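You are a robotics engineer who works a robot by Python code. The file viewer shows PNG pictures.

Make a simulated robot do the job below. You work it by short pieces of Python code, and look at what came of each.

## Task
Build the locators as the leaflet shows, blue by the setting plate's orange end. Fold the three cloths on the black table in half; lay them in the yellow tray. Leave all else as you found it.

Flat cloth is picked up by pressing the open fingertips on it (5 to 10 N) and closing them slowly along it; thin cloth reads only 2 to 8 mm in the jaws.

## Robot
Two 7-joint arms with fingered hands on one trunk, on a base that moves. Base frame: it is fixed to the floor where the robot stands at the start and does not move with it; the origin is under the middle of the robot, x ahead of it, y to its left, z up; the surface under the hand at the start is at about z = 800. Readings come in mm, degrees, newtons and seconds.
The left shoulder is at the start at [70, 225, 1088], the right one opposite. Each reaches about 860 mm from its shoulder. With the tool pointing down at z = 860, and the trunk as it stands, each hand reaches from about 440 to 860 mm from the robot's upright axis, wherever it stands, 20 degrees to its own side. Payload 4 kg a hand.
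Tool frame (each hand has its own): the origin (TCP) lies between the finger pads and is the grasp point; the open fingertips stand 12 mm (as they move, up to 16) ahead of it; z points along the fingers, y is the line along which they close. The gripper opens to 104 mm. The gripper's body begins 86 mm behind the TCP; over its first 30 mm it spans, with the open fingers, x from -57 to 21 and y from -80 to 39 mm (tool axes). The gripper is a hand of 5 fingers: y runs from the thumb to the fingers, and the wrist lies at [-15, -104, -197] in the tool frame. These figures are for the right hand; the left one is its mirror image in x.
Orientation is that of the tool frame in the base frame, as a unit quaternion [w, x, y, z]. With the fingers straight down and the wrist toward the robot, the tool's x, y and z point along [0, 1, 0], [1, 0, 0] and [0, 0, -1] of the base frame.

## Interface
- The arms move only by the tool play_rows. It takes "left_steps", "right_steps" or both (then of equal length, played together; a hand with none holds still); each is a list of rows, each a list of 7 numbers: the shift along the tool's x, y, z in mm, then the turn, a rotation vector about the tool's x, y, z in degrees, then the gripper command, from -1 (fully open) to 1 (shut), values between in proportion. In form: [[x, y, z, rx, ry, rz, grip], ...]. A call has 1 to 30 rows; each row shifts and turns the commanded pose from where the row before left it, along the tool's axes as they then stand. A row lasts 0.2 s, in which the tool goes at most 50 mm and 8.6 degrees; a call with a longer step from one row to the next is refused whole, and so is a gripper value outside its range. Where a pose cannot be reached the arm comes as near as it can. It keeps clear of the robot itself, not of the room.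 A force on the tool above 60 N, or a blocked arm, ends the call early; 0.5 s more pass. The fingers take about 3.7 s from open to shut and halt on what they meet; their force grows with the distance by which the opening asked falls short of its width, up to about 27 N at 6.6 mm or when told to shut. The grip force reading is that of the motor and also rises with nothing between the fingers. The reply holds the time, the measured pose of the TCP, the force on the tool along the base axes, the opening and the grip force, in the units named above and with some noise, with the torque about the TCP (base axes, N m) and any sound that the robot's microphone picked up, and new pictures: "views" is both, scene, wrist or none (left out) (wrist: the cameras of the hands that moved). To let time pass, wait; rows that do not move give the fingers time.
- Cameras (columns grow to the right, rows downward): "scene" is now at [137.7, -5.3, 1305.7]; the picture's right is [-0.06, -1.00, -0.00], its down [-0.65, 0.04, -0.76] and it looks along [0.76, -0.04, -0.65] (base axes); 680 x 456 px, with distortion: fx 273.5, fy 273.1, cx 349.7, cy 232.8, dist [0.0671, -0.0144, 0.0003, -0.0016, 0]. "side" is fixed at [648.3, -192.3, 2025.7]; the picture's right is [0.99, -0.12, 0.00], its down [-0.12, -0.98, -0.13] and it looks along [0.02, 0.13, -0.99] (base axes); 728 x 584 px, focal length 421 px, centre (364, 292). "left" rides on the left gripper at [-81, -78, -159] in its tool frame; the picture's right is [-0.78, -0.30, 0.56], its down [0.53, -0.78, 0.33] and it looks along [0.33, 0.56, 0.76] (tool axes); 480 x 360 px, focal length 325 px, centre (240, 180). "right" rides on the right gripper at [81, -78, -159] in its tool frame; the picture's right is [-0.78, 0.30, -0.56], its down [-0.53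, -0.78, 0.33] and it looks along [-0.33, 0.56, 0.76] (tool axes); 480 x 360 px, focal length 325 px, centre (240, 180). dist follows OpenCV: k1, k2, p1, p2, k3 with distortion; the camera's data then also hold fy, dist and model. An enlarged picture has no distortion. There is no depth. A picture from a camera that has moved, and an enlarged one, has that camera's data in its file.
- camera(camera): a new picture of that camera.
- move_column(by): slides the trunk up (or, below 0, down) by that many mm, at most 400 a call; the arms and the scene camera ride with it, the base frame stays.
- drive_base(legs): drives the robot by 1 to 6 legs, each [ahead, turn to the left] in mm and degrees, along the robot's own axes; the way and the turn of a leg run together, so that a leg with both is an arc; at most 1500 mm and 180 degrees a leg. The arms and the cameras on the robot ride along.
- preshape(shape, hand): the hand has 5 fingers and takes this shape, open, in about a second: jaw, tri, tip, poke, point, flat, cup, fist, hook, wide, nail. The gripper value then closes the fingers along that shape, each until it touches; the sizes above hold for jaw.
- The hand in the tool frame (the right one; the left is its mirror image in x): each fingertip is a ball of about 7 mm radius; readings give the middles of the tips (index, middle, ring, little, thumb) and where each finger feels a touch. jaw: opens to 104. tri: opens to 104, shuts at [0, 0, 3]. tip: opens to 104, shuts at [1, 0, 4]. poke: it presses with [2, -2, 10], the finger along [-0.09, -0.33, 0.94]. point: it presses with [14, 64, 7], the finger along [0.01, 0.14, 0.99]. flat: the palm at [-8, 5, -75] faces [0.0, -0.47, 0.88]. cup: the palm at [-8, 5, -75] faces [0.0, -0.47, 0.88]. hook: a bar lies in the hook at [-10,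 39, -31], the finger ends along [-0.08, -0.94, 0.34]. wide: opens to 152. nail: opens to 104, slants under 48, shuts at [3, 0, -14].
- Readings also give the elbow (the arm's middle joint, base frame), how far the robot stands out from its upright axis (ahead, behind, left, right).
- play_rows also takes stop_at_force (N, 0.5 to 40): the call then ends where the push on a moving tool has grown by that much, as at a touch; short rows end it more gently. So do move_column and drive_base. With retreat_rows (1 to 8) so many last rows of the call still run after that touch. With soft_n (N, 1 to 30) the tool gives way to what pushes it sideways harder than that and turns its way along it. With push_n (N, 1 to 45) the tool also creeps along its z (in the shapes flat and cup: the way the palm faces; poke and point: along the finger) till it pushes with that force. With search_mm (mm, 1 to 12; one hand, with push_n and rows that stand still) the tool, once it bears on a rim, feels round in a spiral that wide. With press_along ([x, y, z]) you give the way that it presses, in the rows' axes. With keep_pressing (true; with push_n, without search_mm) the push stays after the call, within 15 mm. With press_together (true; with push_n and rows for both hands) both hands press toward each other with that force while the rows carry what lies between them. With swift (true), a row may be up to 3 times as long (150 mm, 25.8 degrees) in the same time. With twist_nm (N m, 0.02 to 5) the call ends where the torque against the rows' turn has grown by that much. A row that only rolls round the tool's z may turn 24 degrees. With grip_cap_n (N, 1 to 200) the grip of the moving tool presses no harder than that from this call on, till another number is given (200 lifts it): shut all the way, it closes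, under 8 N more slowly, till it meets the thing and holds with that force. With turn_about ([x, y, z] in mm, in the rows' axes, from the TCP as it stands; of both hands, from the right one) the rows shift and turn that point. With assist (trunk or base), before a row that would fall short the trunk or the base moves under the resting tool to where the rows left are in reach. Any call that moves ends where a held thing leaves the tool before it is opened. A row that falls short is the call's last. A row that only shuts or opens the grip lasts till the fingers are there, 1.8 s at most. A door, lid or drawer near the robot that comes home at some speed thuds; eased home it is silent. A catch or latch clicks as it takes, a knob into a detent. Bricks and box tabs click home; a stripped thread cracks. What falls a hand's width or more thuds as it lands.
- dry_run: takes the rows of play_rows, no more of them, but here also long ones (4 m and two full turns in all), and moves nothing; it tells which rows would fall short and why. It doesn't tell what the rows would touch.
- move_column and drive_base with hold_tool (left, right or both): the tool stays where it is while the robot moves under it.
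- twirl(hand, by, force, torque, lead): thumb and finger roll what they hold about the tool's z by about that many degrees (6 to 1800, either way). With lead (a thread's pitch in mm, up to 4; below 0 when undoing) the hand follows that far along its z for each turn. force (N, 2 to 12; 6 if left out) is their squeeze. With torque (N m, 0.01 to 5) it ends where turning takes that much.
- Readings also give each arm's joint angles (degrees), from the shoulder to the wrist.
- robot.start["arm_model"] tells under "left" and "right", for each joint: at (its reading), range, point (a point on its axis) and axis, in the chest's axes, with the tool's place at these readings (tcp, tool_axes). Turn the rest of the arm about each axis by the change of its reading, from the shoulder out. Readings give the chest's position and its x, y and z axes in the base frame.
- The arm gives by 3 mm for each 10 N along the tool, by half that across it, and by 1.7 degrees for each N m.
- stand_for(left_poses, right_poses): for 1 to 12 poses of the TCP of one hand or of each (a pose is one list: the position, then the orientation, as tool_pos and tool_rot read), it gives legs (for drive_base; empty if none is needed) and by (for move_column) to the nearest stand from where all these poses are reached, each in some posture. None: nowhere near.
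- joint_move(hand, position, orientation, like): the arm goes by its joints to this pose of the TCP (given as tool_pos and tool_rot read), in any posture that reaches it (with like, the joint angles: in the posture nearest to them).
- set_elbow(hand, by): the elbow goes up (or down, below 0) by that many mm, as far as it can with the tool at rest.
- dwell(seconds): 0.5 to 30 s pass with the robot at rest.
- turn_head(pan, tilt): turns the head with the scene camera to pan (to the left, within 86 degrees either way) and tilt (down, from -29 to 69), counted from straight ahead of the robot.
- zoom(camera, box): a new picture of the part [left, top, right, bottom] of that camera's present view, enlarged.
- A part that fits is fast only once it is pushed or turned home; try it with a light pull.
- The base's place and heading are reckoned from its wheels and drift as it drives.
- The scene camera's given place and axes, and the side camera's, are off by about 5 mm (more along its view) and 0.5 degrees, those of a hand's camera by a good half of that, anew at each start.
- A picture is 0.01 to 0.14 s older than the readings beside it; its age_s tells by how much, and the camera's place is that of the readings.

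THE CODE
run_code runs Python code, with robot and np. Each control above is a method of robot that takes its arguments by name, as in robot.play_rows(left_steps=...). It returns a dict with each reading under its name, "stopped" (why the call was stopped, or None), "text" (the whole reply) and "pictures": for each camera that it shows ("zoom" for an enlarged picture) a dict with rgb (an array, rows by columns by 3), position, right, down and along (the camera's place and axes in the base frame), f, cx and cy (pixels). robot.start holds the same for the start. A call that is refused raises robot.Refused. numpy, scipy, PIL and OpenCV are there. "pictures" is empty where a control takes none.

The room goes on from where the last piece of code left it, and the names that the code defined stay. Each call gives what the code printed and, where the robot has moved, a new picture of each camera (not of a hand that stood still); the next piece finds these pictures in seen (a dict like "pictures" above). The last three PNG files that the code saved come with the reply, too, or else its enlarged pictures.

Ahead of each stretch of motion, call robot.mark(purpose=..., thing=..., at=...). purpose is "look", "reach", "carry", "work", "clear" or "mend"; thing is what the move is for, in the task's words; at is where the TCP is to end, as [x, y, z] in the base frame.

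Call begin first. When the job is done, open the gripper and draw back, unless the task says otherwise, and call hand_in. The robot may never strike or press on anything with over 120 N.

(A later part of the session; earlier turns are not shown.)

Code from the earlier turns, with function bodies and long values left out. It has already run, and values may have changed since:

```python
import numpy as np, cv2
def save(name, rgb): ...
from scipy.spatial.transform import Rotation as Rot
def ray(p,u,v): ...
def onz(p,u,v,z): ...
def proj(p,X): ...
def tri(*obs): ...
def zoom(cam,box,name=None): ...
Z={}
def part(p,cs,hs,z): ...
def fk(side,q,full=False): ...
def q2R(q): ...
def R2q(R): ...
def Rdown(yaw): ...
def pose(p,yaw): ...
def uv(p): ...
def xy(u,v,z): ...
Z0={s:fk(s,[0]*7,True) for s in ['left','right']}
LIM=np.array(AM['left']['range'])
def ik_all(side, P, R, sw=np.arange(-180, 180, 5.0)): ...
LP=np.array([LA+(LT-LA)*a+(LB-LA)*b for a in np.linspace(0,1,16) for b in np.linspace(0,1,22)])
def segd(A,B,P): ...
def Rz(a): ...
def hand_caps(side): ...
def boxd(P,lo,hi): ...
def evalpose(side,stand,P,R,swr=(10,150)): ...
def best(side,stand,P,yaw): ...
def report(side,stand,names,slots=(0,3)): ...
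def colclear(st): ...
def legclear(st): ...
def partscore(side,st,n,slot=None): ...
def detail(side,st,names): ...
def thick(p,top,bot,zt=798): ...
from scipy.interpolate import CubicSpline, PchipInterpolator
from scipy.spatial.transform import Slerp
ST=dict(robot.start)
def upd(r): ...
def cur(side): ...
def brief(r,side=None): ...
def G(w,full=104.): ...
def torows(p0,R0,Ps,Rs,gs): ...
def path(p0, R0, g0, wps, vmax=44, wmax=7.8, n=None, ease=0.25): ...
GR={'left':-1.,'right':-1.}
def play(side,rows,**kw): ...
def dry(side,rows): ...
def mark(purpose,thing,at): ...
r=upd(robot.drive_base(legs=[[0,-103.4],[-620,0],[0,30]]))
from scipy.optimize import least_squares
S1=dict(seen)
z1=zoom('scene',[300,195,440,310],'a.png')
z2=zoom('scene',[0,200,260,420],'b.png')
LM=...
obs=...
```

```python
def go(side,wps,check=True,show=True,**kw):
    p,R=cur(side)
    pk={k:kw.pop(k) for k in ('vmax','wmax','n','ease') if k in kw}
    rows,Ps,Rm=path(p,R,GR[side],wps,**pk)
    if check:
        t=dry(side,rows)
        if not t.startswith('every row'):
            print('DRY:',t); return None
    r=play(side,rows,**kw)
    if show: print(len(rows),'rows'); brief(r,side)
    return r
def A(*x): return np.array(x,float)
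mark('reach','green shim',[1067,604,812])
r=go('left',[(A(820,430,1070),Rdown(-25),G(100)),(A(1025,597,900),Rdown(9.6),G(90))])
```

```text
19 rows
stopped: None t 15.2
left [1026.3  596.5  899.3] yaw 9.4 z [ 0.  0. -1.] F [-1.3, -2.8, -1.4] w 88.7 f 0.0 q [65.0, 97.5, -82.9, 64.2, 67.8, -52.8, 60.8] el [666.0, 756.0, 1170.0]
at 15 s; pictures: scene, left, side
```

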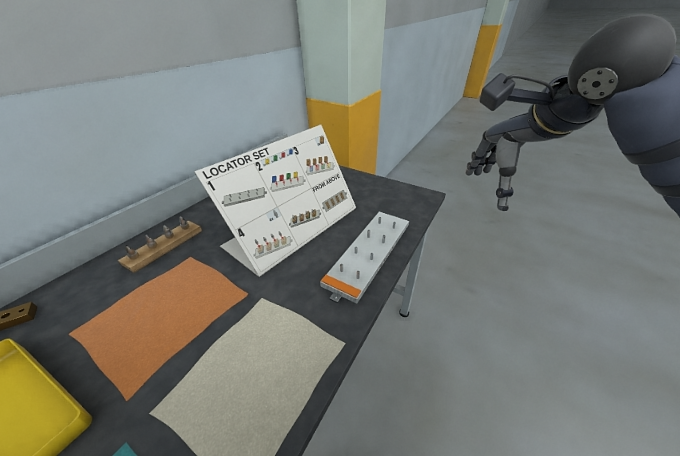

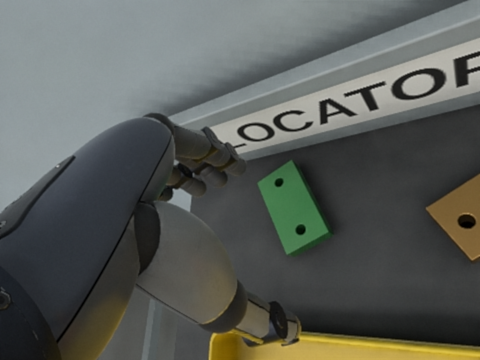

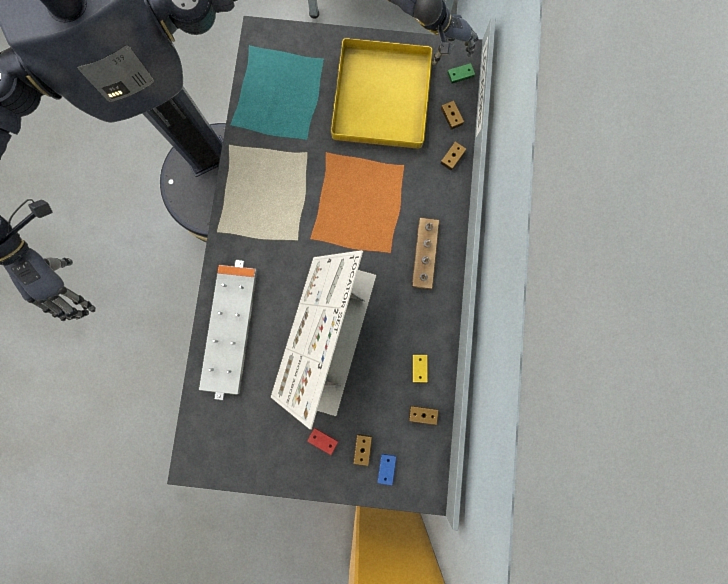

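```python
S2=dict(seen)
zg=zoom('left',[225,150,375,262],'a.png')
zs_=zoom('side',[400,0,520,96],'b.png')
zcl=zoom('side',[205,25,455,265],'c.png')
print(ST['left_fingertips'])
```

```text
[[-6.5, 52.1, 4.3], [11.1, 51.5, 4.4], [27.0, 53.0, 0.1], [43.4, 52.2, -16.9], [0.3, -53.1, 3.3]]
at 15 s; pictures: a.png, b.png, c.png
```

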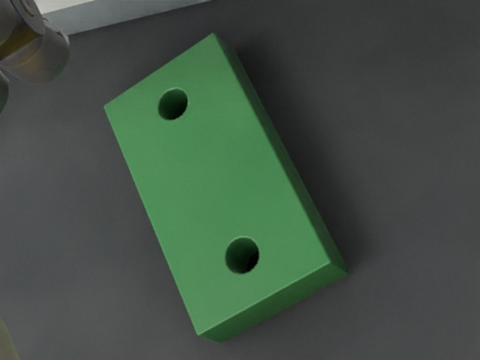

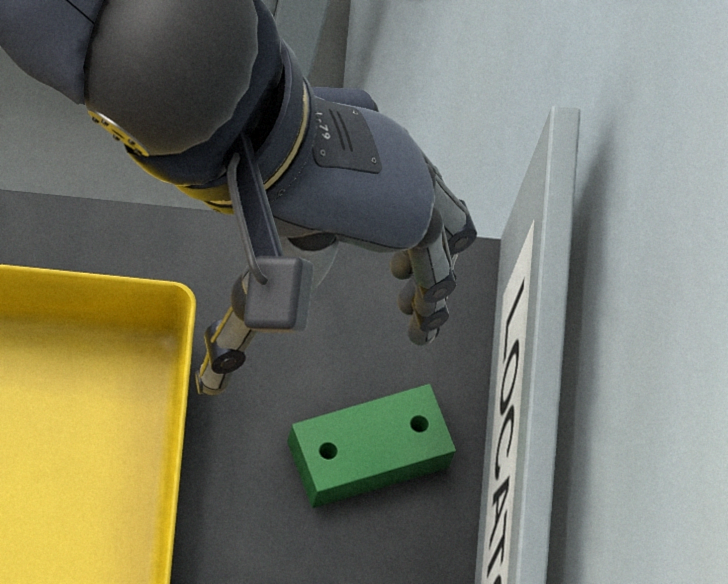

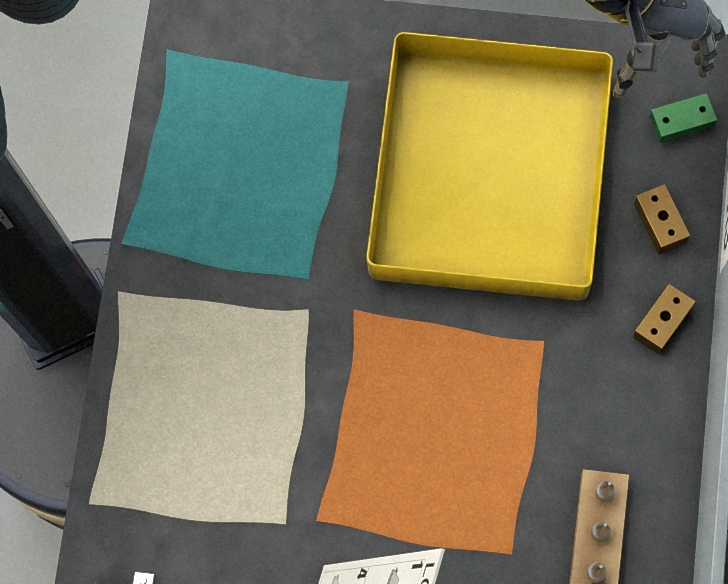

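```python
def fitpart(p,cs,hs,z0=812,L=76,W=40,free=False):
    # cs: corners px (any subset, any order), hs: two outer holes px
    H=np.array([onz(p,*h,z0) for h in hs]); d=H[1]-H[0]; a0=np.degrees(np.arctan2(d[1],d[0])); c0=H.mean(0)
    sg=[np.sign(Rz(-a0)@(onz(p,*c,z0)-c0))*[1,1,0] for c in cs]
    def res(x):
        l,w=(x[4],x[5]) if free else (L,W)
        M=np.array([[-25,0,0],[25,0,0]]+[s*[l/2,w/2,0] for s in sg],float)
        return (proj(p,M@Rz(x[3]).T+x[:3])-np.array(list(hs)+list(cs))).ravel()
    s=least_squares(res,list(c0)+[a0]+([L,W] if free else [])); return s.x,np.abs(s.fun).max()
cs=[(103,106),(213,33),(332,263),(197,335)];hs=[(242,255),(173,103.5)]
print(fitpart(zg,cs,hs,free=True)); x,e=fitpart(zg,cs,hs); print(x,e)
for zt in (796,798,800): print(zt,thick(zg,(332,263),(349,272),zt)+zt, thick(zg,(197,335),(219,343),zt)+zt)
w1=onz(zg,70,35,x[2]-14);w2=onz(zg,213,0,x[2]-14); n=np.array([(w2-w1)[1],-(w2-w1)[0],0]);n/=np.linalg.norm(n);print(w1,w2,n,(w1-x[:3])@n)
print('hole dia', np.linalg.norm(onz(zg,224,255,x[2])-onz(zg,260,255,x[2])))
for k,c in {'teal':[(167,50),(349,82),(309,278),(121,243)],'white':[(119,292),(309,310),(286,524),(89,503)],'orange':[(354,310),(544,341),(513,554),(316,520)]}.items():
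    print(k,np.array([uv(onz(zcl,*q,800))[:2] for q in c]).round().tolist())
for z in (840,850): print('tray',z,np.array([uv(onz(zcl,*q,z))[:2] for q in [(395,32),(613,53),(591,287),(367,263)]]).round().tolist())
print('tray h',thick(zcl,(588,286),(584,300)))
```

```text
(array([1076.95,  596.79,  813.3 ,    9.22,   75.82,   39.66]), np.float64(1.0909913219152827))
[1077.33  597.1   812.47    9.2 ] 1.229626836205739
796 808.0221115093022 809.2584373619927
798 809.9306190320623 811.1575360122058
800 811.8391265548227 813.056634662419
[1150.68  635.97  798.47] [1137.48  585.36  798.47] [-0.97  0.25  0.  ] -61.16978737722047
hole dia 10.08935002939186
teal [[210.0, 873.0], [453.0, 853.0], [434.0, 578.0], [190.0, 600.0]]
white [[197.0, 534.0], [439.0, 536.0], [445.0, 257.0], [201.0, 258.0]]
orange [[496.0, 541.0], [738.0, 526.0], [726.0, 249.0], [481.0, 266.0]]
tray 840 [[510.0, 898.0], [788.0, 898.0], [787.0, 583.0], [510.0, 585.0]]
tray 850 [[511.0, 891.0], [787.0, 891.0], [786.0, 577.0], [512.0, 580.0]]
tray h 36.627876397484215
at 15 s; pictures: none, as the robot has not moved
```

```python
def overlay(p,pts,name,rad=None,k=1.5,col=(255,0,0)):
    im=cv2.resize(np.ascontiguousarray(p['rgb']),None,fx=k,fy=k,interpolation=cv2.INTER_CUBIC)
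    for X in pts:
        u,v=proj(p,X); d=(np.array(X)-p['position'])@p['along']
        c=(int(round(((u+0.5)*k-0.5)*16)),int(round(((v+0.5)*k-0.5)*16)))
        if abs(c[0])>1e6 or abs(c[1])>1e6: continue
        cv2.circle(im,c,int(16*k*rad*p['f']/d) if rad else 32,col,1,cv2.LINE_AA,4)
    save(name,im)
def tips(side):
    p,R=cur(side); return np.array(ST[side+'_fingertips'])@R.T+p
za=zoom('left',[170,120,270,195]); overlay(za,tips('left'),'a.png',7)
zb=zoom('left',[230,285,330,360]); overlay(zb,tips('left'),'b.png',7)
print({k:v for k,v in S2['left'].items() if k!='rgb'})
```

```text
{'position': array([ 961.8,  503.3, 1058.8]), 'right': array([-0.16, -0.81, -0.56]), 'down': array([-0.85,  0.4 , -0.33]), 'along': array([ 0.5 ,  0.42, -0.76]), 'f': 325.3, 'cx': 240.0, 'cy': 180.0, 'age_s': 0.021}
at 15 s; pictures: a.png, b.png
```

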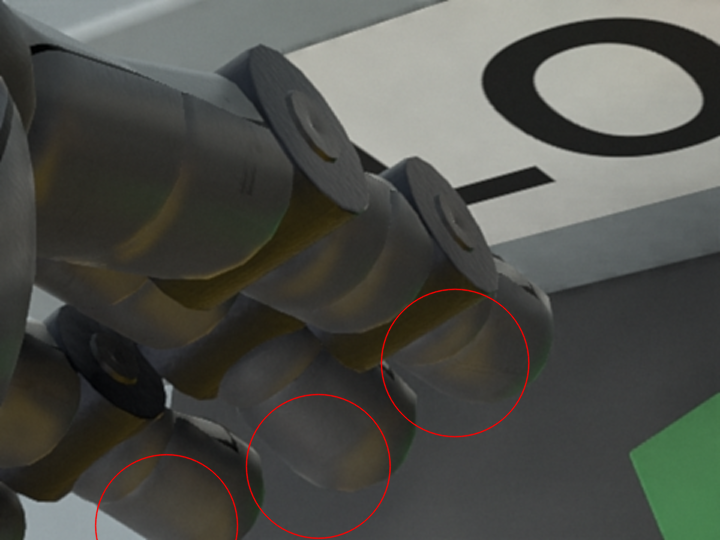

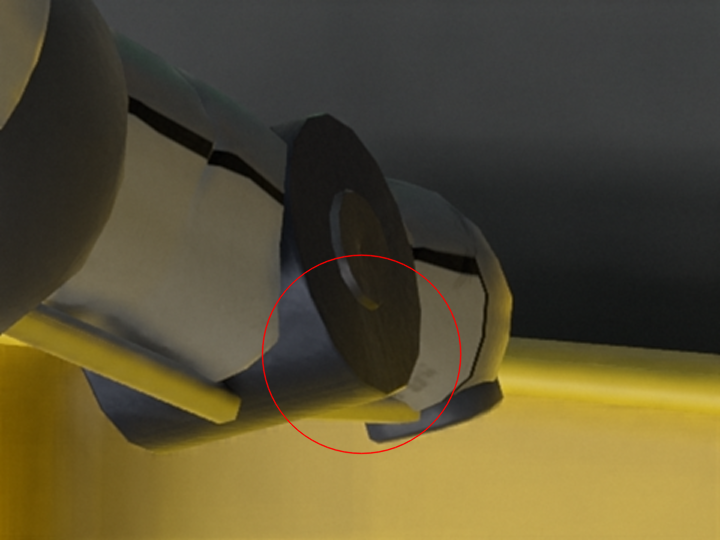

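```python
CAL={'left':np.array([-2.9,4.0,0,0,0,0.]),'right':np.zeros(6)}
def cc(p,side,c=None):
    c=CAL[side] if c is None else c
    M=np.array([p['right'],p['down'],p['along']]).T; q=dict(p)
    q['position']=np.array(p['position'])+M@c[:3]; M2=M@Rot.from_rotvec(c[3:],degrees=True).as_matrix()
    q['right'],q['down'],q['along']=M2.T; return q
x,e=fitpart(cc(zg,'left'),cs,hs,free=False); print(x)
OBS=[('left','green0',zg,cs,hs)]
Rg=Rdown(x[3]); Pg=A(x[0],x[1],812.8)-2*Rg[:,0]-3*Rg[:,1]
mark('reach','green shim',Pg)
r=go('left',[(Pg+A(0,0,32)-6*Rg[:,1],Rg,G(90))])
zg2=zoom('left',[185,165,335,300],'a.png'); zs_=zoom('side',[400,10,520,106],'b.png')
```

```text
[1074.39  601.07  812.75    9.2 ]
3 rows
stopped: None t 16.3
left [1065.6  597.2  845.4] yaw 9.4 z [ 0.   -0.01 -1.  ] F [-1.6, -1.7, -1.7] w 88.7 f 0.1 q [60.6, 85.9, -87.0, 42.6, 79.5, -42.6, 50.6] el [683.0, 700.0, 1138.0]
at 16 s; pictures: scene, left, side, a.png, b.png
```

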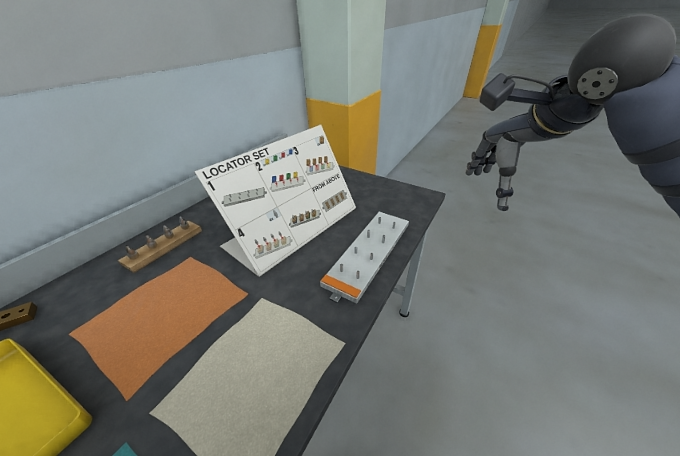

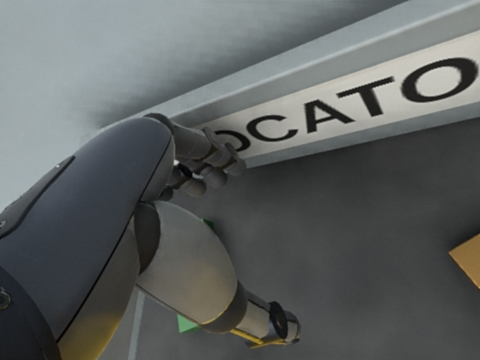

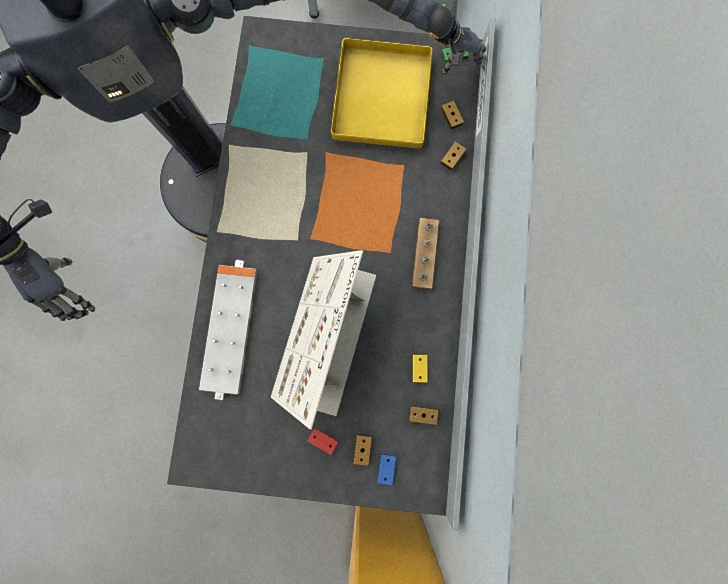

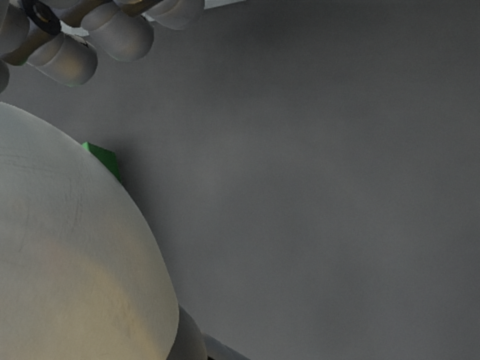

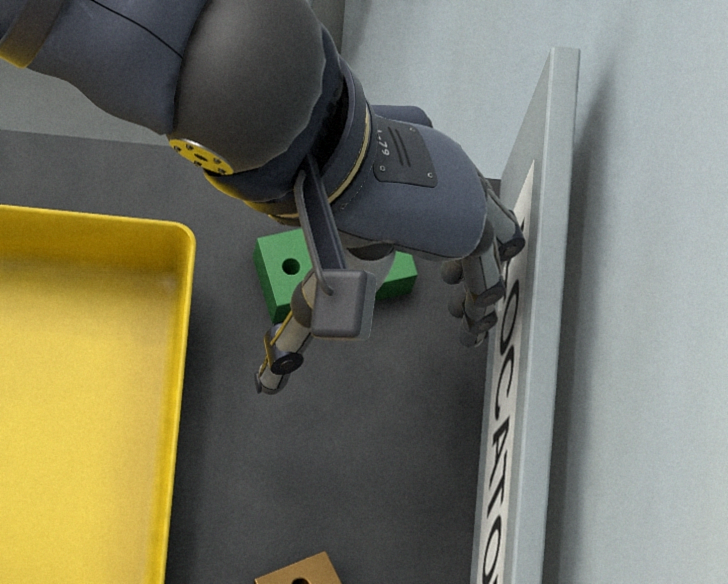

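```python
print(r['text'])
zs2=zoom('side',[425,25,495,81],'a.png')
zg2=zoom('left',[120,195,300,345],'b.png')
save('c.png',robot.camera(camera='side')['pictures']['side']['rgb'])
```

```text
time_s: 16.3
left_tool_pos: [1065.6, 597.2, 845.4]
left_tool_rot: [0.002, 0.647, 0.763, -0.002]
left_wrist_force: [-1.6, -1.7, -1.7]
left_ft_torque: [0.21, -0.37, -0.01]
left_gripper_width: 88.7
left_finger_force: 0.1
left_shape: jaw
left_fingertips: [[-6.5, 52.1, 4.3], [11.1, 51.5, 4.4], [27.0, 53.0, 0.1], [43.4, 52.2, -16.9], [0.3, -53.1, 3.3]]
left_joint angles: [60.6, 85.9, -87.0, 42.6, 79.5, -42.6, 50.6]
left_elbow: [683.0, 700.0, 1138.0]
right_tool_pos: [52.5, 15.3, 1123.1]
right_tool_rot: [-0.001, 0.986, 0.166, 0.0]
right_wrist_force: [-1.6, -1.7, -0.4]
right_ft_torque: [0.3, -0.31, 0.1]
right_gripper_width: 103.6
right_finger_force: 0.1
right_shape: jaw
right_fingertips: [[5.7, 57.9, 3.2], [-10.2, 59.1, 3.3], [-27.8, 59.3, 0.1], [-43.3, 57.0, -18.8], [0.3, -59.7, 2.0]]
right_joint angles: [79.0, 50.9, -44.3, 107.2, 64.2, -102.4, 41.8]
right_elbow: [-226.0, 195.0, 1131.0]
left joints allow a turn about the tool's z of: [20.0, -30.0]
trunk travel left (down, up): [-653.0, 287.0]
robot x, y, heading: [126.7, 620.9, -70.7]
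stands out: [620.0, 270.0, 960.0, 550.0]
chest position: [125.6, 621.6, 1158.2]
chest axes: [[0.3282, -0.9446, 0.0002], [0.9446, 0.3282, 0.0], [-0.0001, 0.0002, 1.0]]
head pan, tilt: [-3.4, 40.6]
at 16 s; pictures: a.png, b.png, c.png
```

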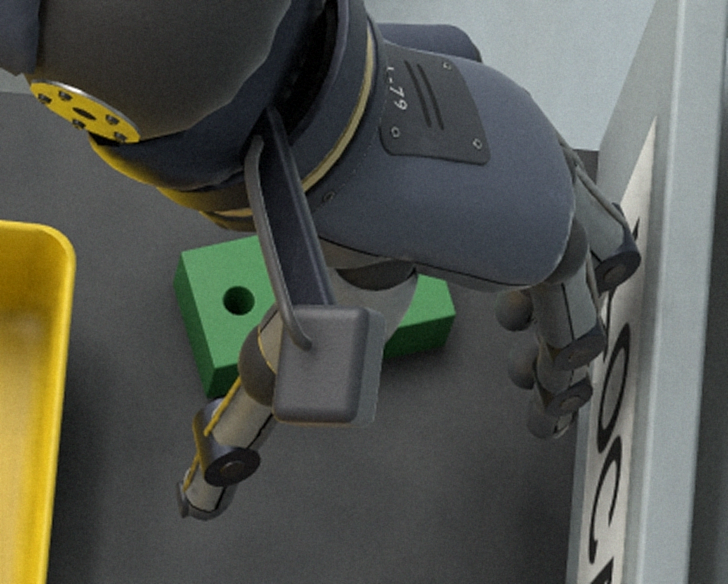

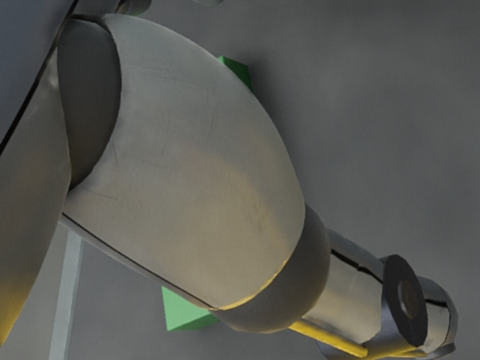

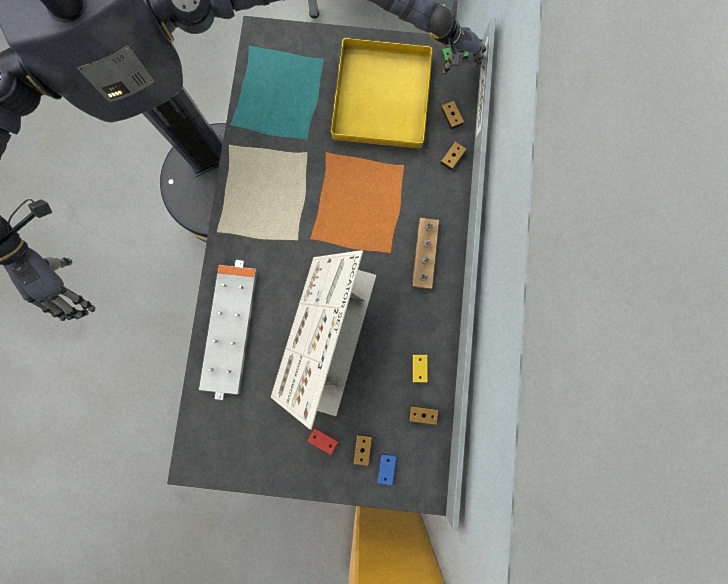

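```python
c2=cc(zg2,'left')
a=onz(c2,167,331,812.7);b=onz(c2,221,56,812.7); print(a,b,np.linalg.norm(a-b),(a+b)/2, np.degrees(np.arctan2(*(b-a)[1::-1]))+np.degrees(np.arctan2(40,76)))
a=onz(zs2,181,253,814);b=onz(zs2,455,315,814);h=onz(zs2,238,300,814); print(a,b,h,np.linalg.norm(a-b),(a+b)/2,np.degrees(np.arctan2(*(b-a)[1::-1]))+np.degrees(np.arctan2(40,76)))
print('shift',(a+b)/2-A(1056,619,814), 'pred',A(1074.4,601.1,812.7)+Rz(-1.3)@((a+b)/2-A(1056,619,814)))
```

```text
[1028.02  687.48  812.7 ] [1106.94  655.41  812.7 ] 85.19139435807988 [1067.48  671.45  812.7 ] 5.640421610978045
[1008.2   703.73  814.  ] [1087.31  673.28  814.  ] [1023.    686.24  814.  ] 84.77097594600137 [1047.75  688.5   814.  ] 6.707195614561591
shift [-8.25 69.5   0.  ] pred [1067.73  670.77  812.7 ]
at 16 s; pictures: none, as the robot has not moved
```

```python
Rg=Rdown(5.6); Pg=A(1067.5,671.3,812.8)-2*Rg[:,0]
mark('reach','green shim',Pg)
r=go('left',[(Pg+A(0,-8,29),Rg,G(90)),(Pg+A(0,0,18),Rg,G(90))],vmax=30)
zg3=zoom('left',[150,175,330,310],'a.png')
```

```text
4 rows
stopped: None t 17.8
left [1067.7  669.4  830.4] yaw 5.7 z [ 0. -0. -1.] F [-2.4, -1.2, -2.4] w 88.7 f 0.0 q [51.6, 89.7, -91.9, 38.9, 102.7, -32.0, 32.7] el [678.0, 722.0, 1144.0]
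at 18 s; pictures: scene, left, side, a.png
```

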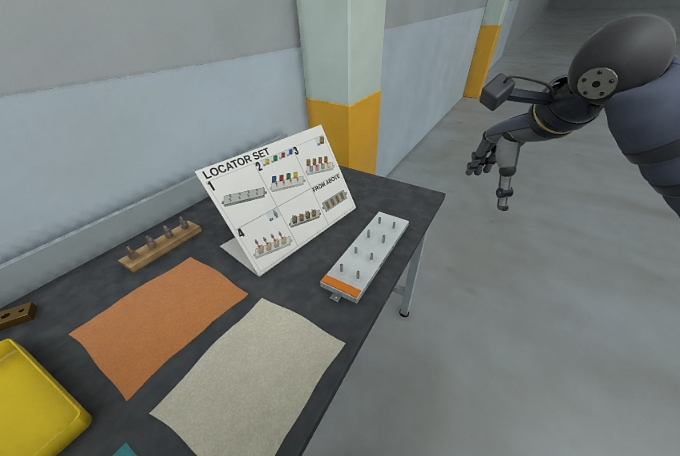

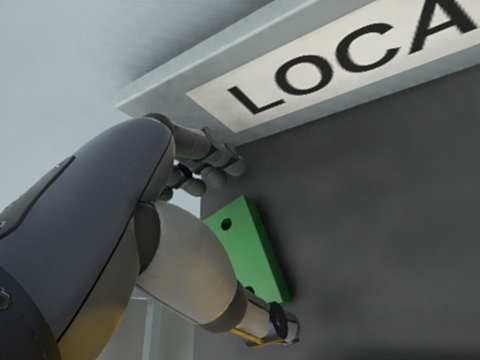

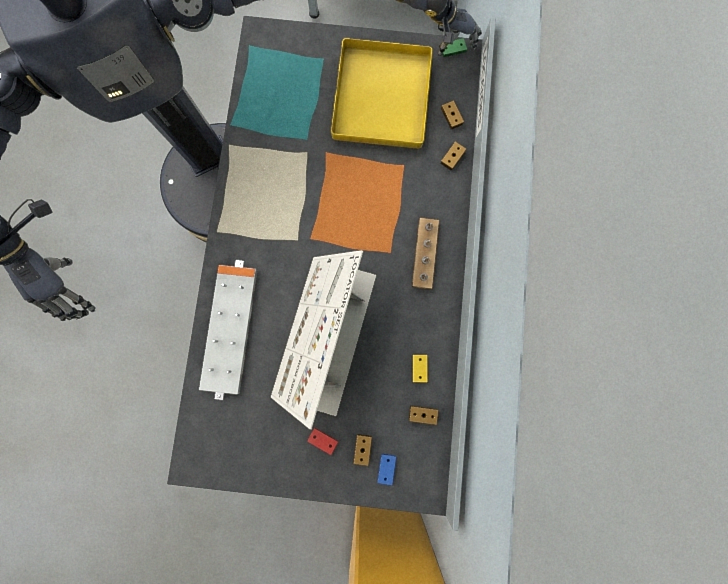

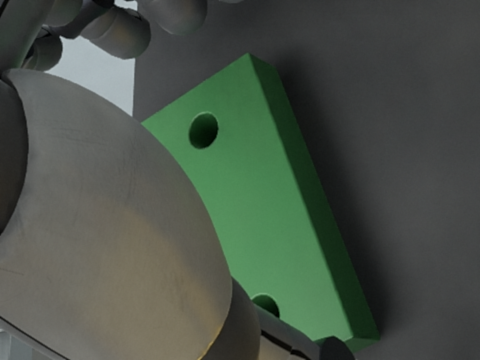

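```python
c3=cc(zg3,'left')
a=onz(c3,248,53,812.7);b=onz(c3,353,338,812.7);h=onz(c3,203,130,812.7);e=onz(c3,141,123,812.7)
print(a,b,h,np.linalg.norm(a-b),np.degrees(np.arctan2(*(a-b)[1::-1])),e)
zs3=zoom('side',[425,15,495,71],'a.png')
print(r['text'])
```

```text
[1104.77  676.65  812.7 ] [1029.24  669.48  812.7 ] [1090.5   695.17  812.7 ] 75.86105608745919 5.418738856941034 [1101.28  714.35  812.7 ]
time_s: 17.8
left_tool_pos: [1067.7, 669.4, 830.4]
left_tool_rot: [0.001, 0.671, 0.741, -0.001]
left_wrist_force: [-2.4, -1.2, -2.4]
left_ft_torque: [0.14, -0.63, 0.11]
left_gripper_width: 88.7
left_finger_force: 0.0
left_shape: jaw
left_fingertips: [[-6.5, 52.1, 4.3], [11.1, 51.5, 4.4], [27.0, 53.0, 0.1], [43.4, 52.2, -16.9], [0.3, -53.1, 3.3]]
left_joint angles: [51.6, 89.7, -91.9, 38.9, 102.7, -32.0, 32.7]
left_elbow: [678.0, 722.0, 1144.0]
right_tool_pos: [52.7, 15.1, 1123.0]
right_tool_rot: [-0.001, 0.986, 0.166, 0.0]
right_wrist_force: [-1.7, -1.6, 0.2]
right_ft_torque: [0.34, -0.33, 0.12]
right_gripper_width: 103.6
right_finger_force: 0.0
right_shape: jaw
right_fingertips: [[5.7, 57.9, 3.2], [-10.2, 59.1, 3.3], [-27.8, 59.3, 0.1], [-43.3, 57.0, -18.8], [0.3, -59.7, 2.0]]
right_joint angles: [79.0, 50.9, -44.3, 107.2, 64.2, -102.4, 41.8]
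right_elbow: [-226.0, 195.0, 1131.0]
left joints allow a turn about the tool's z of: [0.0, -40.0]
trunk travel left (down, up): [-653.0, 287.0]
robot x, y, heading: [126.7, 620.9, -70.7]
stands out: [620.0, 270.0, 980.0, 550.0]
chest position: [125.7, 621.4, 1158.2]
chest axes: [[0.3282, -0.9446, -0.0001], [0.9446, 0.3282, 0.0], [0.0001, 0.0, 1.0]]
head pan, tilt: [-3.4, 40.6]
at 18 s; pictures: a.png
```

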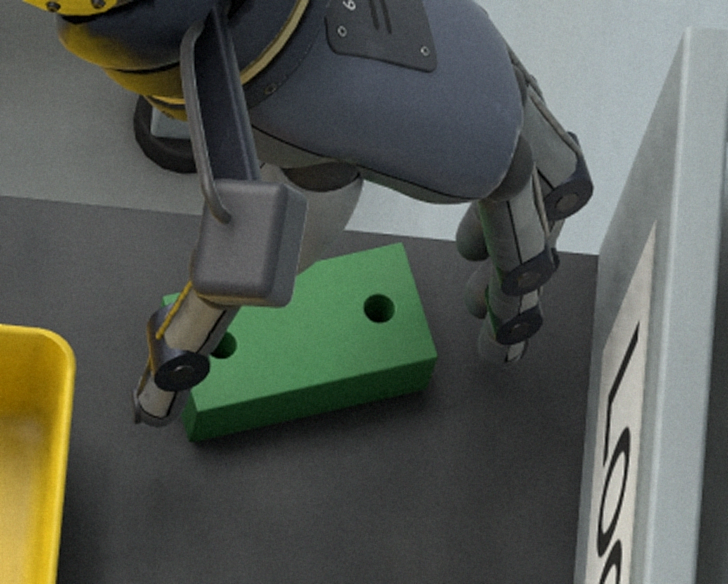

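```python
Rg=Rdown(5.4); Cg=(a+b)/2+20*Rg[:,0]; print(Cg); Pg=A(Cg[0],Cg[1],812.8)-2*Rg[:,0]
mark('reach','green shim',Pg)
r=go('left',[(Pg+A(0,0,10),Rg,G(90)),(Pg,Rg,G(90))],vmax=10,stop_at_force=7)
zg4=zoom('left',[170,160,350,295],'a.png')
```

```text
[1065.12  692.98  812.7 ]
5 rows
stopped: None t 19.6
left [1065.4  690.3  813.2] yaw 5.4 z [-0. -0. -1.] F [-0.6, -0.9, -0.8] w 88.7 f 0.2 q [47.3, 88.9, -95.3, 36.5, 114.0, -28.1, 26.3] el [678.0, 720.0, 1139.0]
at 20 s; pictures: scene, left, side, a.png
```

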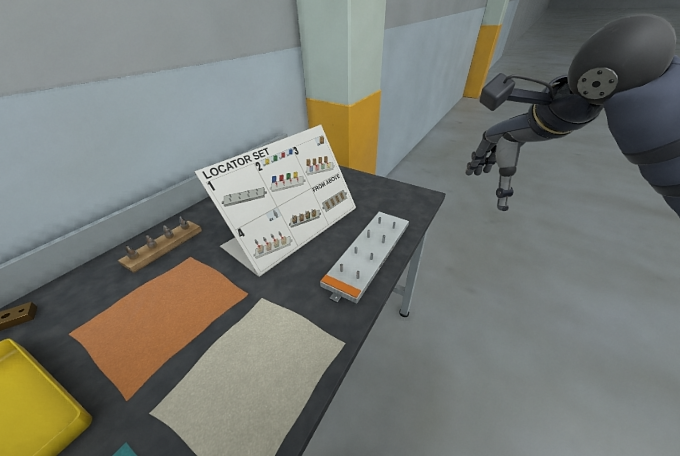

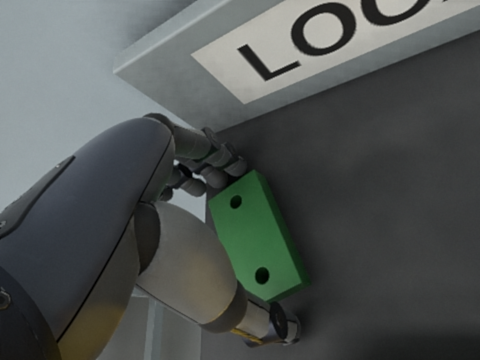

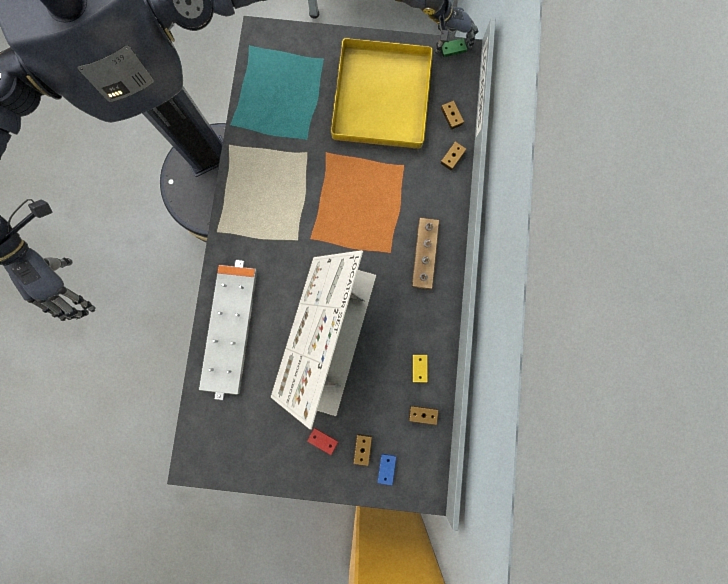

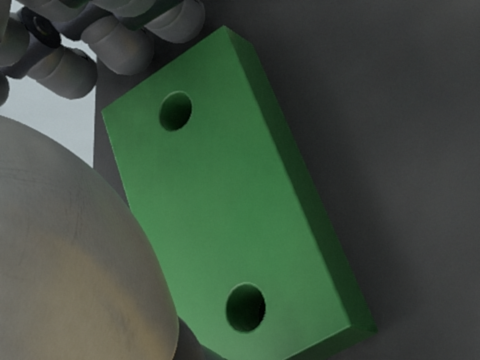

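```python
print(fitpart(cc(zg4,'left'),[(102,113),(225,25),(351,326)],[(245,307),(175,110.5)]))
def grip(side,w,n=1,**kw):
    r=play(side,[[0,0,0,0,0,0,G(w)]]*n,**kw); return r
r=grip('left',67,2); brief(r,'left'); print([ (k,v) for k,v in r.items() if 'touch' in k or 'left_fingertips' in k])
if 70<ST['left_gripper_width']<79:
    p,R=cur('left')
    mark('carry','green shim',[260,-125,880])
    r=go('left',[(p+A(-3,-3,25),R,G(67)),(p+A(-40,-30,95),R,G(67))],vmax=25)
    zg5=zoom('left',[170,160,350,315],'a.png')
```

```text
(array([1065.42,  692.88,  811.63,    5.43]), np.float64(2.1848809454720595))
stopped: None t 21.3
left [1065.7  690.5  813.2] yaw 5.4 z [-0. -0. -1.] F [0.2, -0.5, 0.1] w 70.6 f 17.5 q [47.3, 88.7, -95.3, 36.1, 114.5, -28.2, 25.8] el [679.0, 720.0, 1138.0]
[('left_fingertips', [[-6.1, 44.8, 3.9], [11.5, 44.6, 4.4], [27.2, 38.0, -0.4], [41.9, 40.9, -11.6], [-0.3, -40.1, 3.8]]), ('left_touch', [[-5.7, 39.8, 4.2], [10.6, 40.5, 3.9], [20.7, 39.3, 0.3], None, [-0.3, -35.0, 3.9]])]
6 rows
stopped: None t 23.0
left [1025.5  661.1  907.6] yaw 5.4 z [-0.  0. -1.] F [-1.0, -2.0, -3.8] w 70.4 f 15.0 q [57.6, 105.1, -83.1, 64.5, 79.8, -43.3, 49.4] el [649.0, 787.0, 1196.0]
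at 23 s; pictures: scene, left, side, a.png
```

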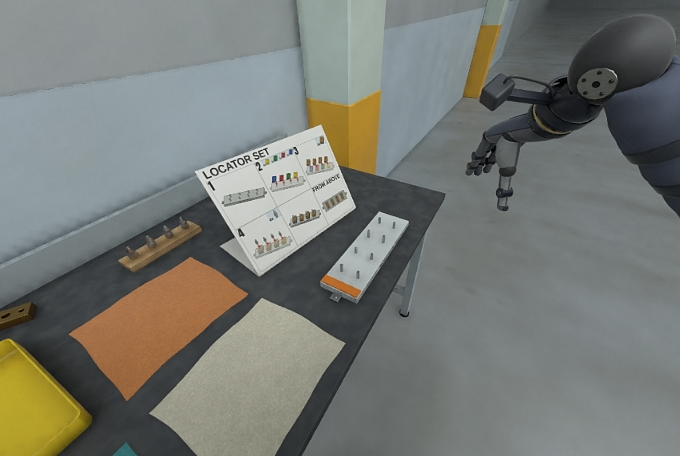

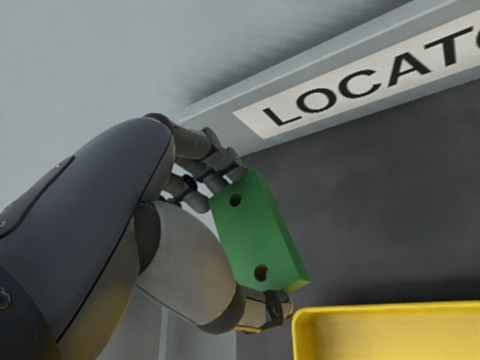

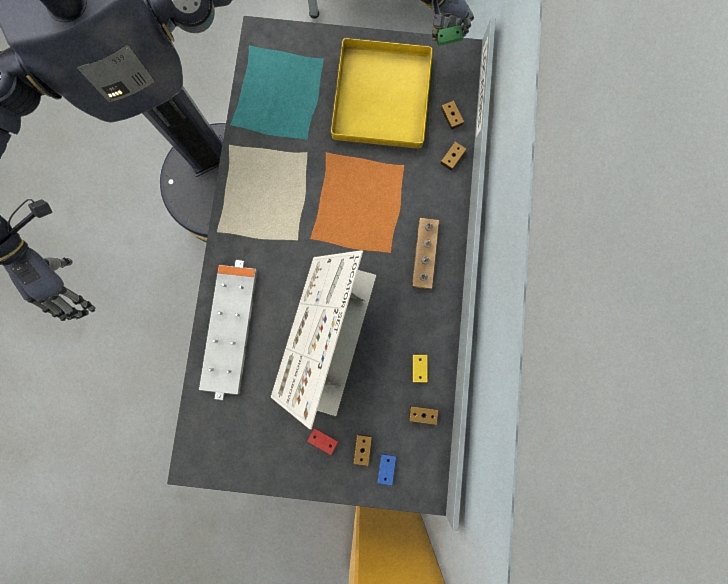

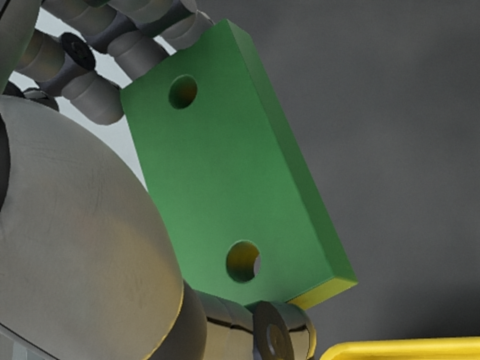

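```python
def jac(side,q):
    P,R,pts,axs=fk(side,q,True)
    return P,R,np.vstack([np.cross(axs,P-pts).T/300.,axs.T]),pts
def simik(side,q,Ps,Rs):
    q=np.array(q,float);out=[]
    for P,R in zip(Ps,Rs):
        for it in range(8):
            p,r,J,pts=jac(side,q)
            e=np.concatenate([(P-p)/300.,Rot.from_matrix(R@r.T).as_rotvec()])
            m=np.minimum(q-LIM[:,0],LIM[:,1]-q); w=np.clip(m/20,0.05,1)
            Jw=J*w; dq=w*(Jw.T@np.linalg.solve(Jw@Jw.T+1e-5*np.eye(6),e))
            q=np.clip(q+np.degrees(dq),LIM[:,0]+1,LIM[:,1]-1)
        p,r,J,pts=jac(side,q); out.append((q.copy(),pts[3],pts[5],np.linalg.norm(P-p)))
    return out
def chest(): return np.array(ST['chest position']),np.array(ST['chest axes']).T
c,Rc=chest()
rows,Ps,Rm=path(A(465.2,125.7,1114.7),Rdown(-70.7),-1,[(A(820,430,1070),Rdown(-25),G(100)),(A(1025,597,900),Rdown(9.6),G(90))])
o=simik('left',[89.9,37.8,-61.8,101.3,62.6,-98.2,54.3],(Ps-c)@Rc,Rc.T@Rm); print(o[-1][0],Rc@o[-1][1]+c)
for st in [(30,480,-85,1158),(30,420,-85,1158),(30,350,-85,1158),(30,280,-85,1158),(0,350,-85,1158),(0,280,-85,1158)]:
    for y in (0,180):
        rr=evalpose('left',st,A(283,-64,835),Rdown(y))
        if rr is None: print(st,y,None); continue
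        ok=rr['score']>20
        i=np.argmax(rr['score']); print(st,y,int(rr['score'][i]),rr['q'][i].round(),sorted(set(rr['sw'][ok].astype(int).tolist())))
```

```text
[ 67.27  97.67 -84.63  64.54  67.42 -53.21  60.91] [ 665.68  758.32 1169.37]
(30, 480, -85, 1158) 0 66 [  98.   20. -125.   84.   81.  -90.  150.] [100, 110, 120, 130]
(30, 480, -85, 1158) 180 105 [  83.   43. -101.   73.  128.  -62.  -80.] [20, 30, 40, 50, 60, 70, 80, 90, 100, 110, 120, 130]
(30, 420, -85, 1158) 0 60 [ 100.   24. -127.   99.  -99.   91.  -20.] [100, 110, 120, 130]
(30, 420, -85, 1158) 180 89 [  93.   51. -117.   89.  133.  -51.  -80.] [40, 50, 60, 70, 80, 90, 100, 110, 120]
(30, 350, -85, 1158) 0 52 [ 103.   27. -129.  114. -100.   91.   -9.] [100, 110, 120, 130]
(30, 350, -85, 1158) 180 74 [  97.   60. -122.  106.  126.  -46.  -74.] [90, 100, 110, 120]
(30, 280, -85, 1158) 0 44 [ 104.   29. -132.  128. -101.   92.    3.] [110, 120, 130]
(30, 280, -85, 1158) 180 51 [ 102.   69. -130.  119.  118.  -42.  -68.] [100, 110, 130, 140]
(0, 350, -85, 1158) 0 48 [ 103.   32. -131.  116. -103.   91.  -12.] [100, 110, 120, 130]
(0, 350, -85, 1158) 180 73 [  97.   63. -122.  103.  128.  -49.  -79.] [50, 60, 70, 80, 90, 100, 110, 120, 140]
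(0, 280, -85, 1158) 0 42 [  96.   40. -124.  129. -109.  101.   -3.] [110, 120]
(0, 280, -85, 1158) 180 55 [ 76.  76. -99. 117. 113. -53. -69.] [50, 60, 70, 80, 90, 100, 110, 130, 140, 150]
at 23 s; pictures: none, as the robot has not moved
```

```python
def predict(side,wps,stand=None,**pk):
    # simulate arm along path (reported frame); print posture and clearance to leaflet
    p,R=cur(side); c,Rc=chest(); rows,Ps,Rm=path(p,R,GR[side],wps,**pk)
    o=simik(side,ST[side+'_joint angles'],(Ps-c)@Rc,Rc.T@Rm)
    L=np.array([T2B(x) for x in LP]); cl=[]
    S=Rc@Z0[side][2][1]+c
    for (q,E,W,e),P,Rr in zip(o,Ps,Rm):
        E=Rc@E+c;W=Rc@W+c
        h=min(segd(P+Rr@a,P+Rr@b,L)[0]-rr for a,b,rr in hand_caps(side)+[(A(-20,45,0),A(20,-45,0),25)])
        cl.append([h,min(segd(E,W,L)[0]-48,segd(S,E,L)[0]-58),np.minimum(q-LIM[:,0],LIM[:,1]-q).min(),e,E[2]])
    cl=np.array(cl); print('rows',len(rows),'hand clr %.0f arm clr %.0f jointmargin %.0f err %.0f elbowz %.0f'%(cl[:,0].min(),cl[:,1].min(),cl[:,2].min(),cl[:,3].max(),cl[:,4].min()),'q',o[-1][0].round(),'el',(Rc@o[-1][1]+c).round())
    return cl
TF=[-1.3,A(-5,0,0)]   # reported = Rz(TF0)*(world) + TF1
def T2B(p): return Rz(TF[0])@xy(*p)+TF[1]
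def TY(y): return y-13.1+TF[0]
def settf(ang,world,rep): TF[0]=ang; TF[1]=A(*rep)-Rz(ang)@A(*world); TF[1][2]=0
settf(-1.2,(1056,619,0),(1074.4,601.1,0)); print(T2B([283,96,843]),xy(283,96,843))
settf(-1.2,(297,30,0),(297.5,26,0)); print(T2B([888,843,0]))
c,Rc=chest(); hd=ST['robot x, y, heading'][2]
leg=[160,-28]
def after(leg):
    c,Rc=chest(); a=np.radians(leg[1]); ch=leg[0] if abs(a)<1e-6 else 2*leg[0]/a*np.sin(a/2)
    return c+Rc@Rz(leg[1]/2)@A(ch,0,0), Rc@Rz(leg[1])
c2,Rc2=after(leg); tgt=T2B([283,-55,905]); Rt=Rdown(TY(-180))
P1=Rc@Rc2.T@(tgt-c2)+c; y1=TY(-180)-leg[1]; print(P1,y1,uv(P1))
wps=[(A(860,560,985),Rdown(-40),G(67)),(A(660,350,970),Rdown(-105),G(67)),(P1,Rdown(y1),G(67))]
cl=predict('left',wps)
```

```text
[303.61  27.48 843.  ] [297.39  29.36 843.  ]
[1068.64  599.77    0.  ]
[506.71 161.84 904.96] -166.29999999999998 [456.84 272.48 904.96]
rows 24 hand clr 69 arm clr 117 jointmargin 23 err 0 elbowz 1091 q [ 73.  46. -72.  77. 111. -78. -69.] el [ 649.  480. 1091.]
at 23 s; pictures: none, as the robot has not moved
```

```python
mark('carry','green shim',tgt)
r=go('left',wps)
if r and not r['stopped']:
    r=upd(robot.drive_base(legs=[leg])); brief(r,'left'); print(ST['robot x, y, heading'])
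```

```text
24 rows
stopped: None t 28.4
left [504.6 162.9 905.5] yaw -166.2 z [ 0.  0. -1.] F [-1.7, -1.1, -3.1] w 70.8 f 18.8 q [72.7, 45.8, -71.8, 78.2, 110.9, -77.9, -68.0] el [649.0, 481.0, 1092.0]
stopped: None t 30.8
left [ 253.4 -116.6  905.7] yaw 164.8 z [ 0. -0. -1.] F [-3.2, -0.8, -4.0] w 69.5 f 11.8 q [72.6, 45.8, -71.6, 78.2, 111.0, -78.0, -68.5] el [532.0, 93.0, 1091.0]
[137.1, 465.6, -99.2]
at 31 s; pictures: scene, right, left, side
```

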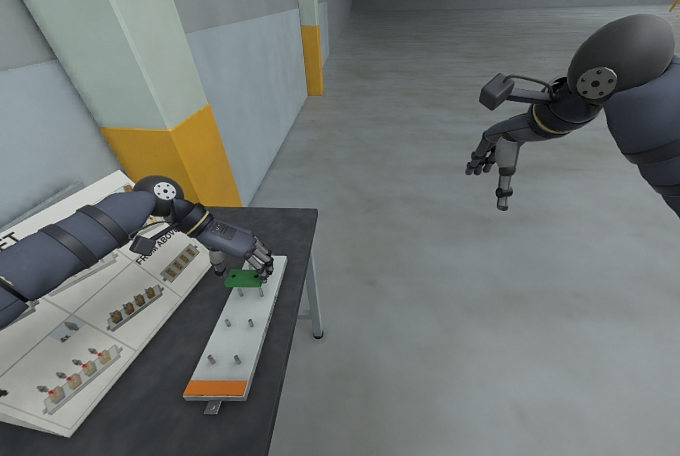

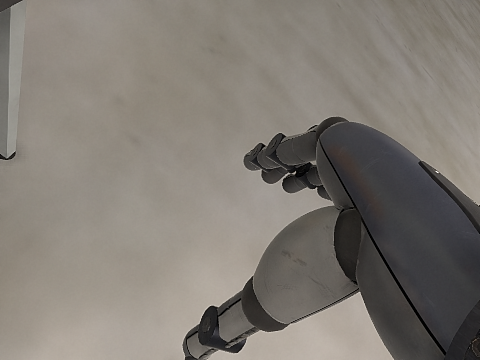

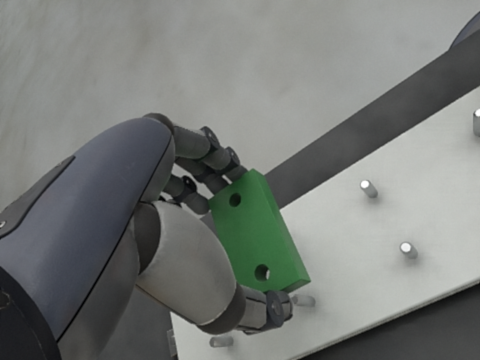

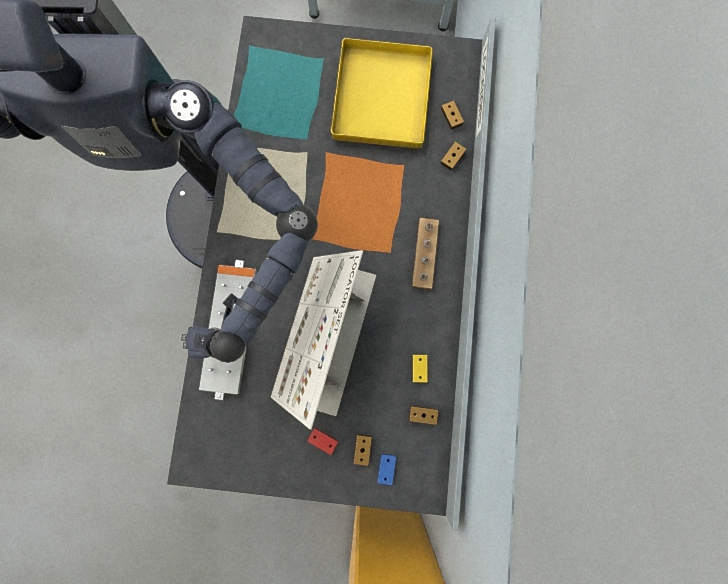

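```python
h1=zoom('left',[195,160,335,310],'a.png')
h2=zoom('left',[335,165,445,275],'b.png')
h3=zoom('scene',[185,255,295,375],'c.png')
print(ST['left_touch'],ST['left_fingertips'])
```

```text
[[-4.9, 39.0, 4.1], [11.0, 38.5, 4.0], [21.6, 38.5, 0.1], None, [-0.4, -37.0, 2.6]] [[-4.7, 44.5, 3.7], [11.2, 44.2, 4.4], [27.8, 38.3, -0.5], [42.1, 40.1, -11.2], [0.0, -42.2, 3.2]]
at 31 s; pictures: a.png, b.png, c.png
```

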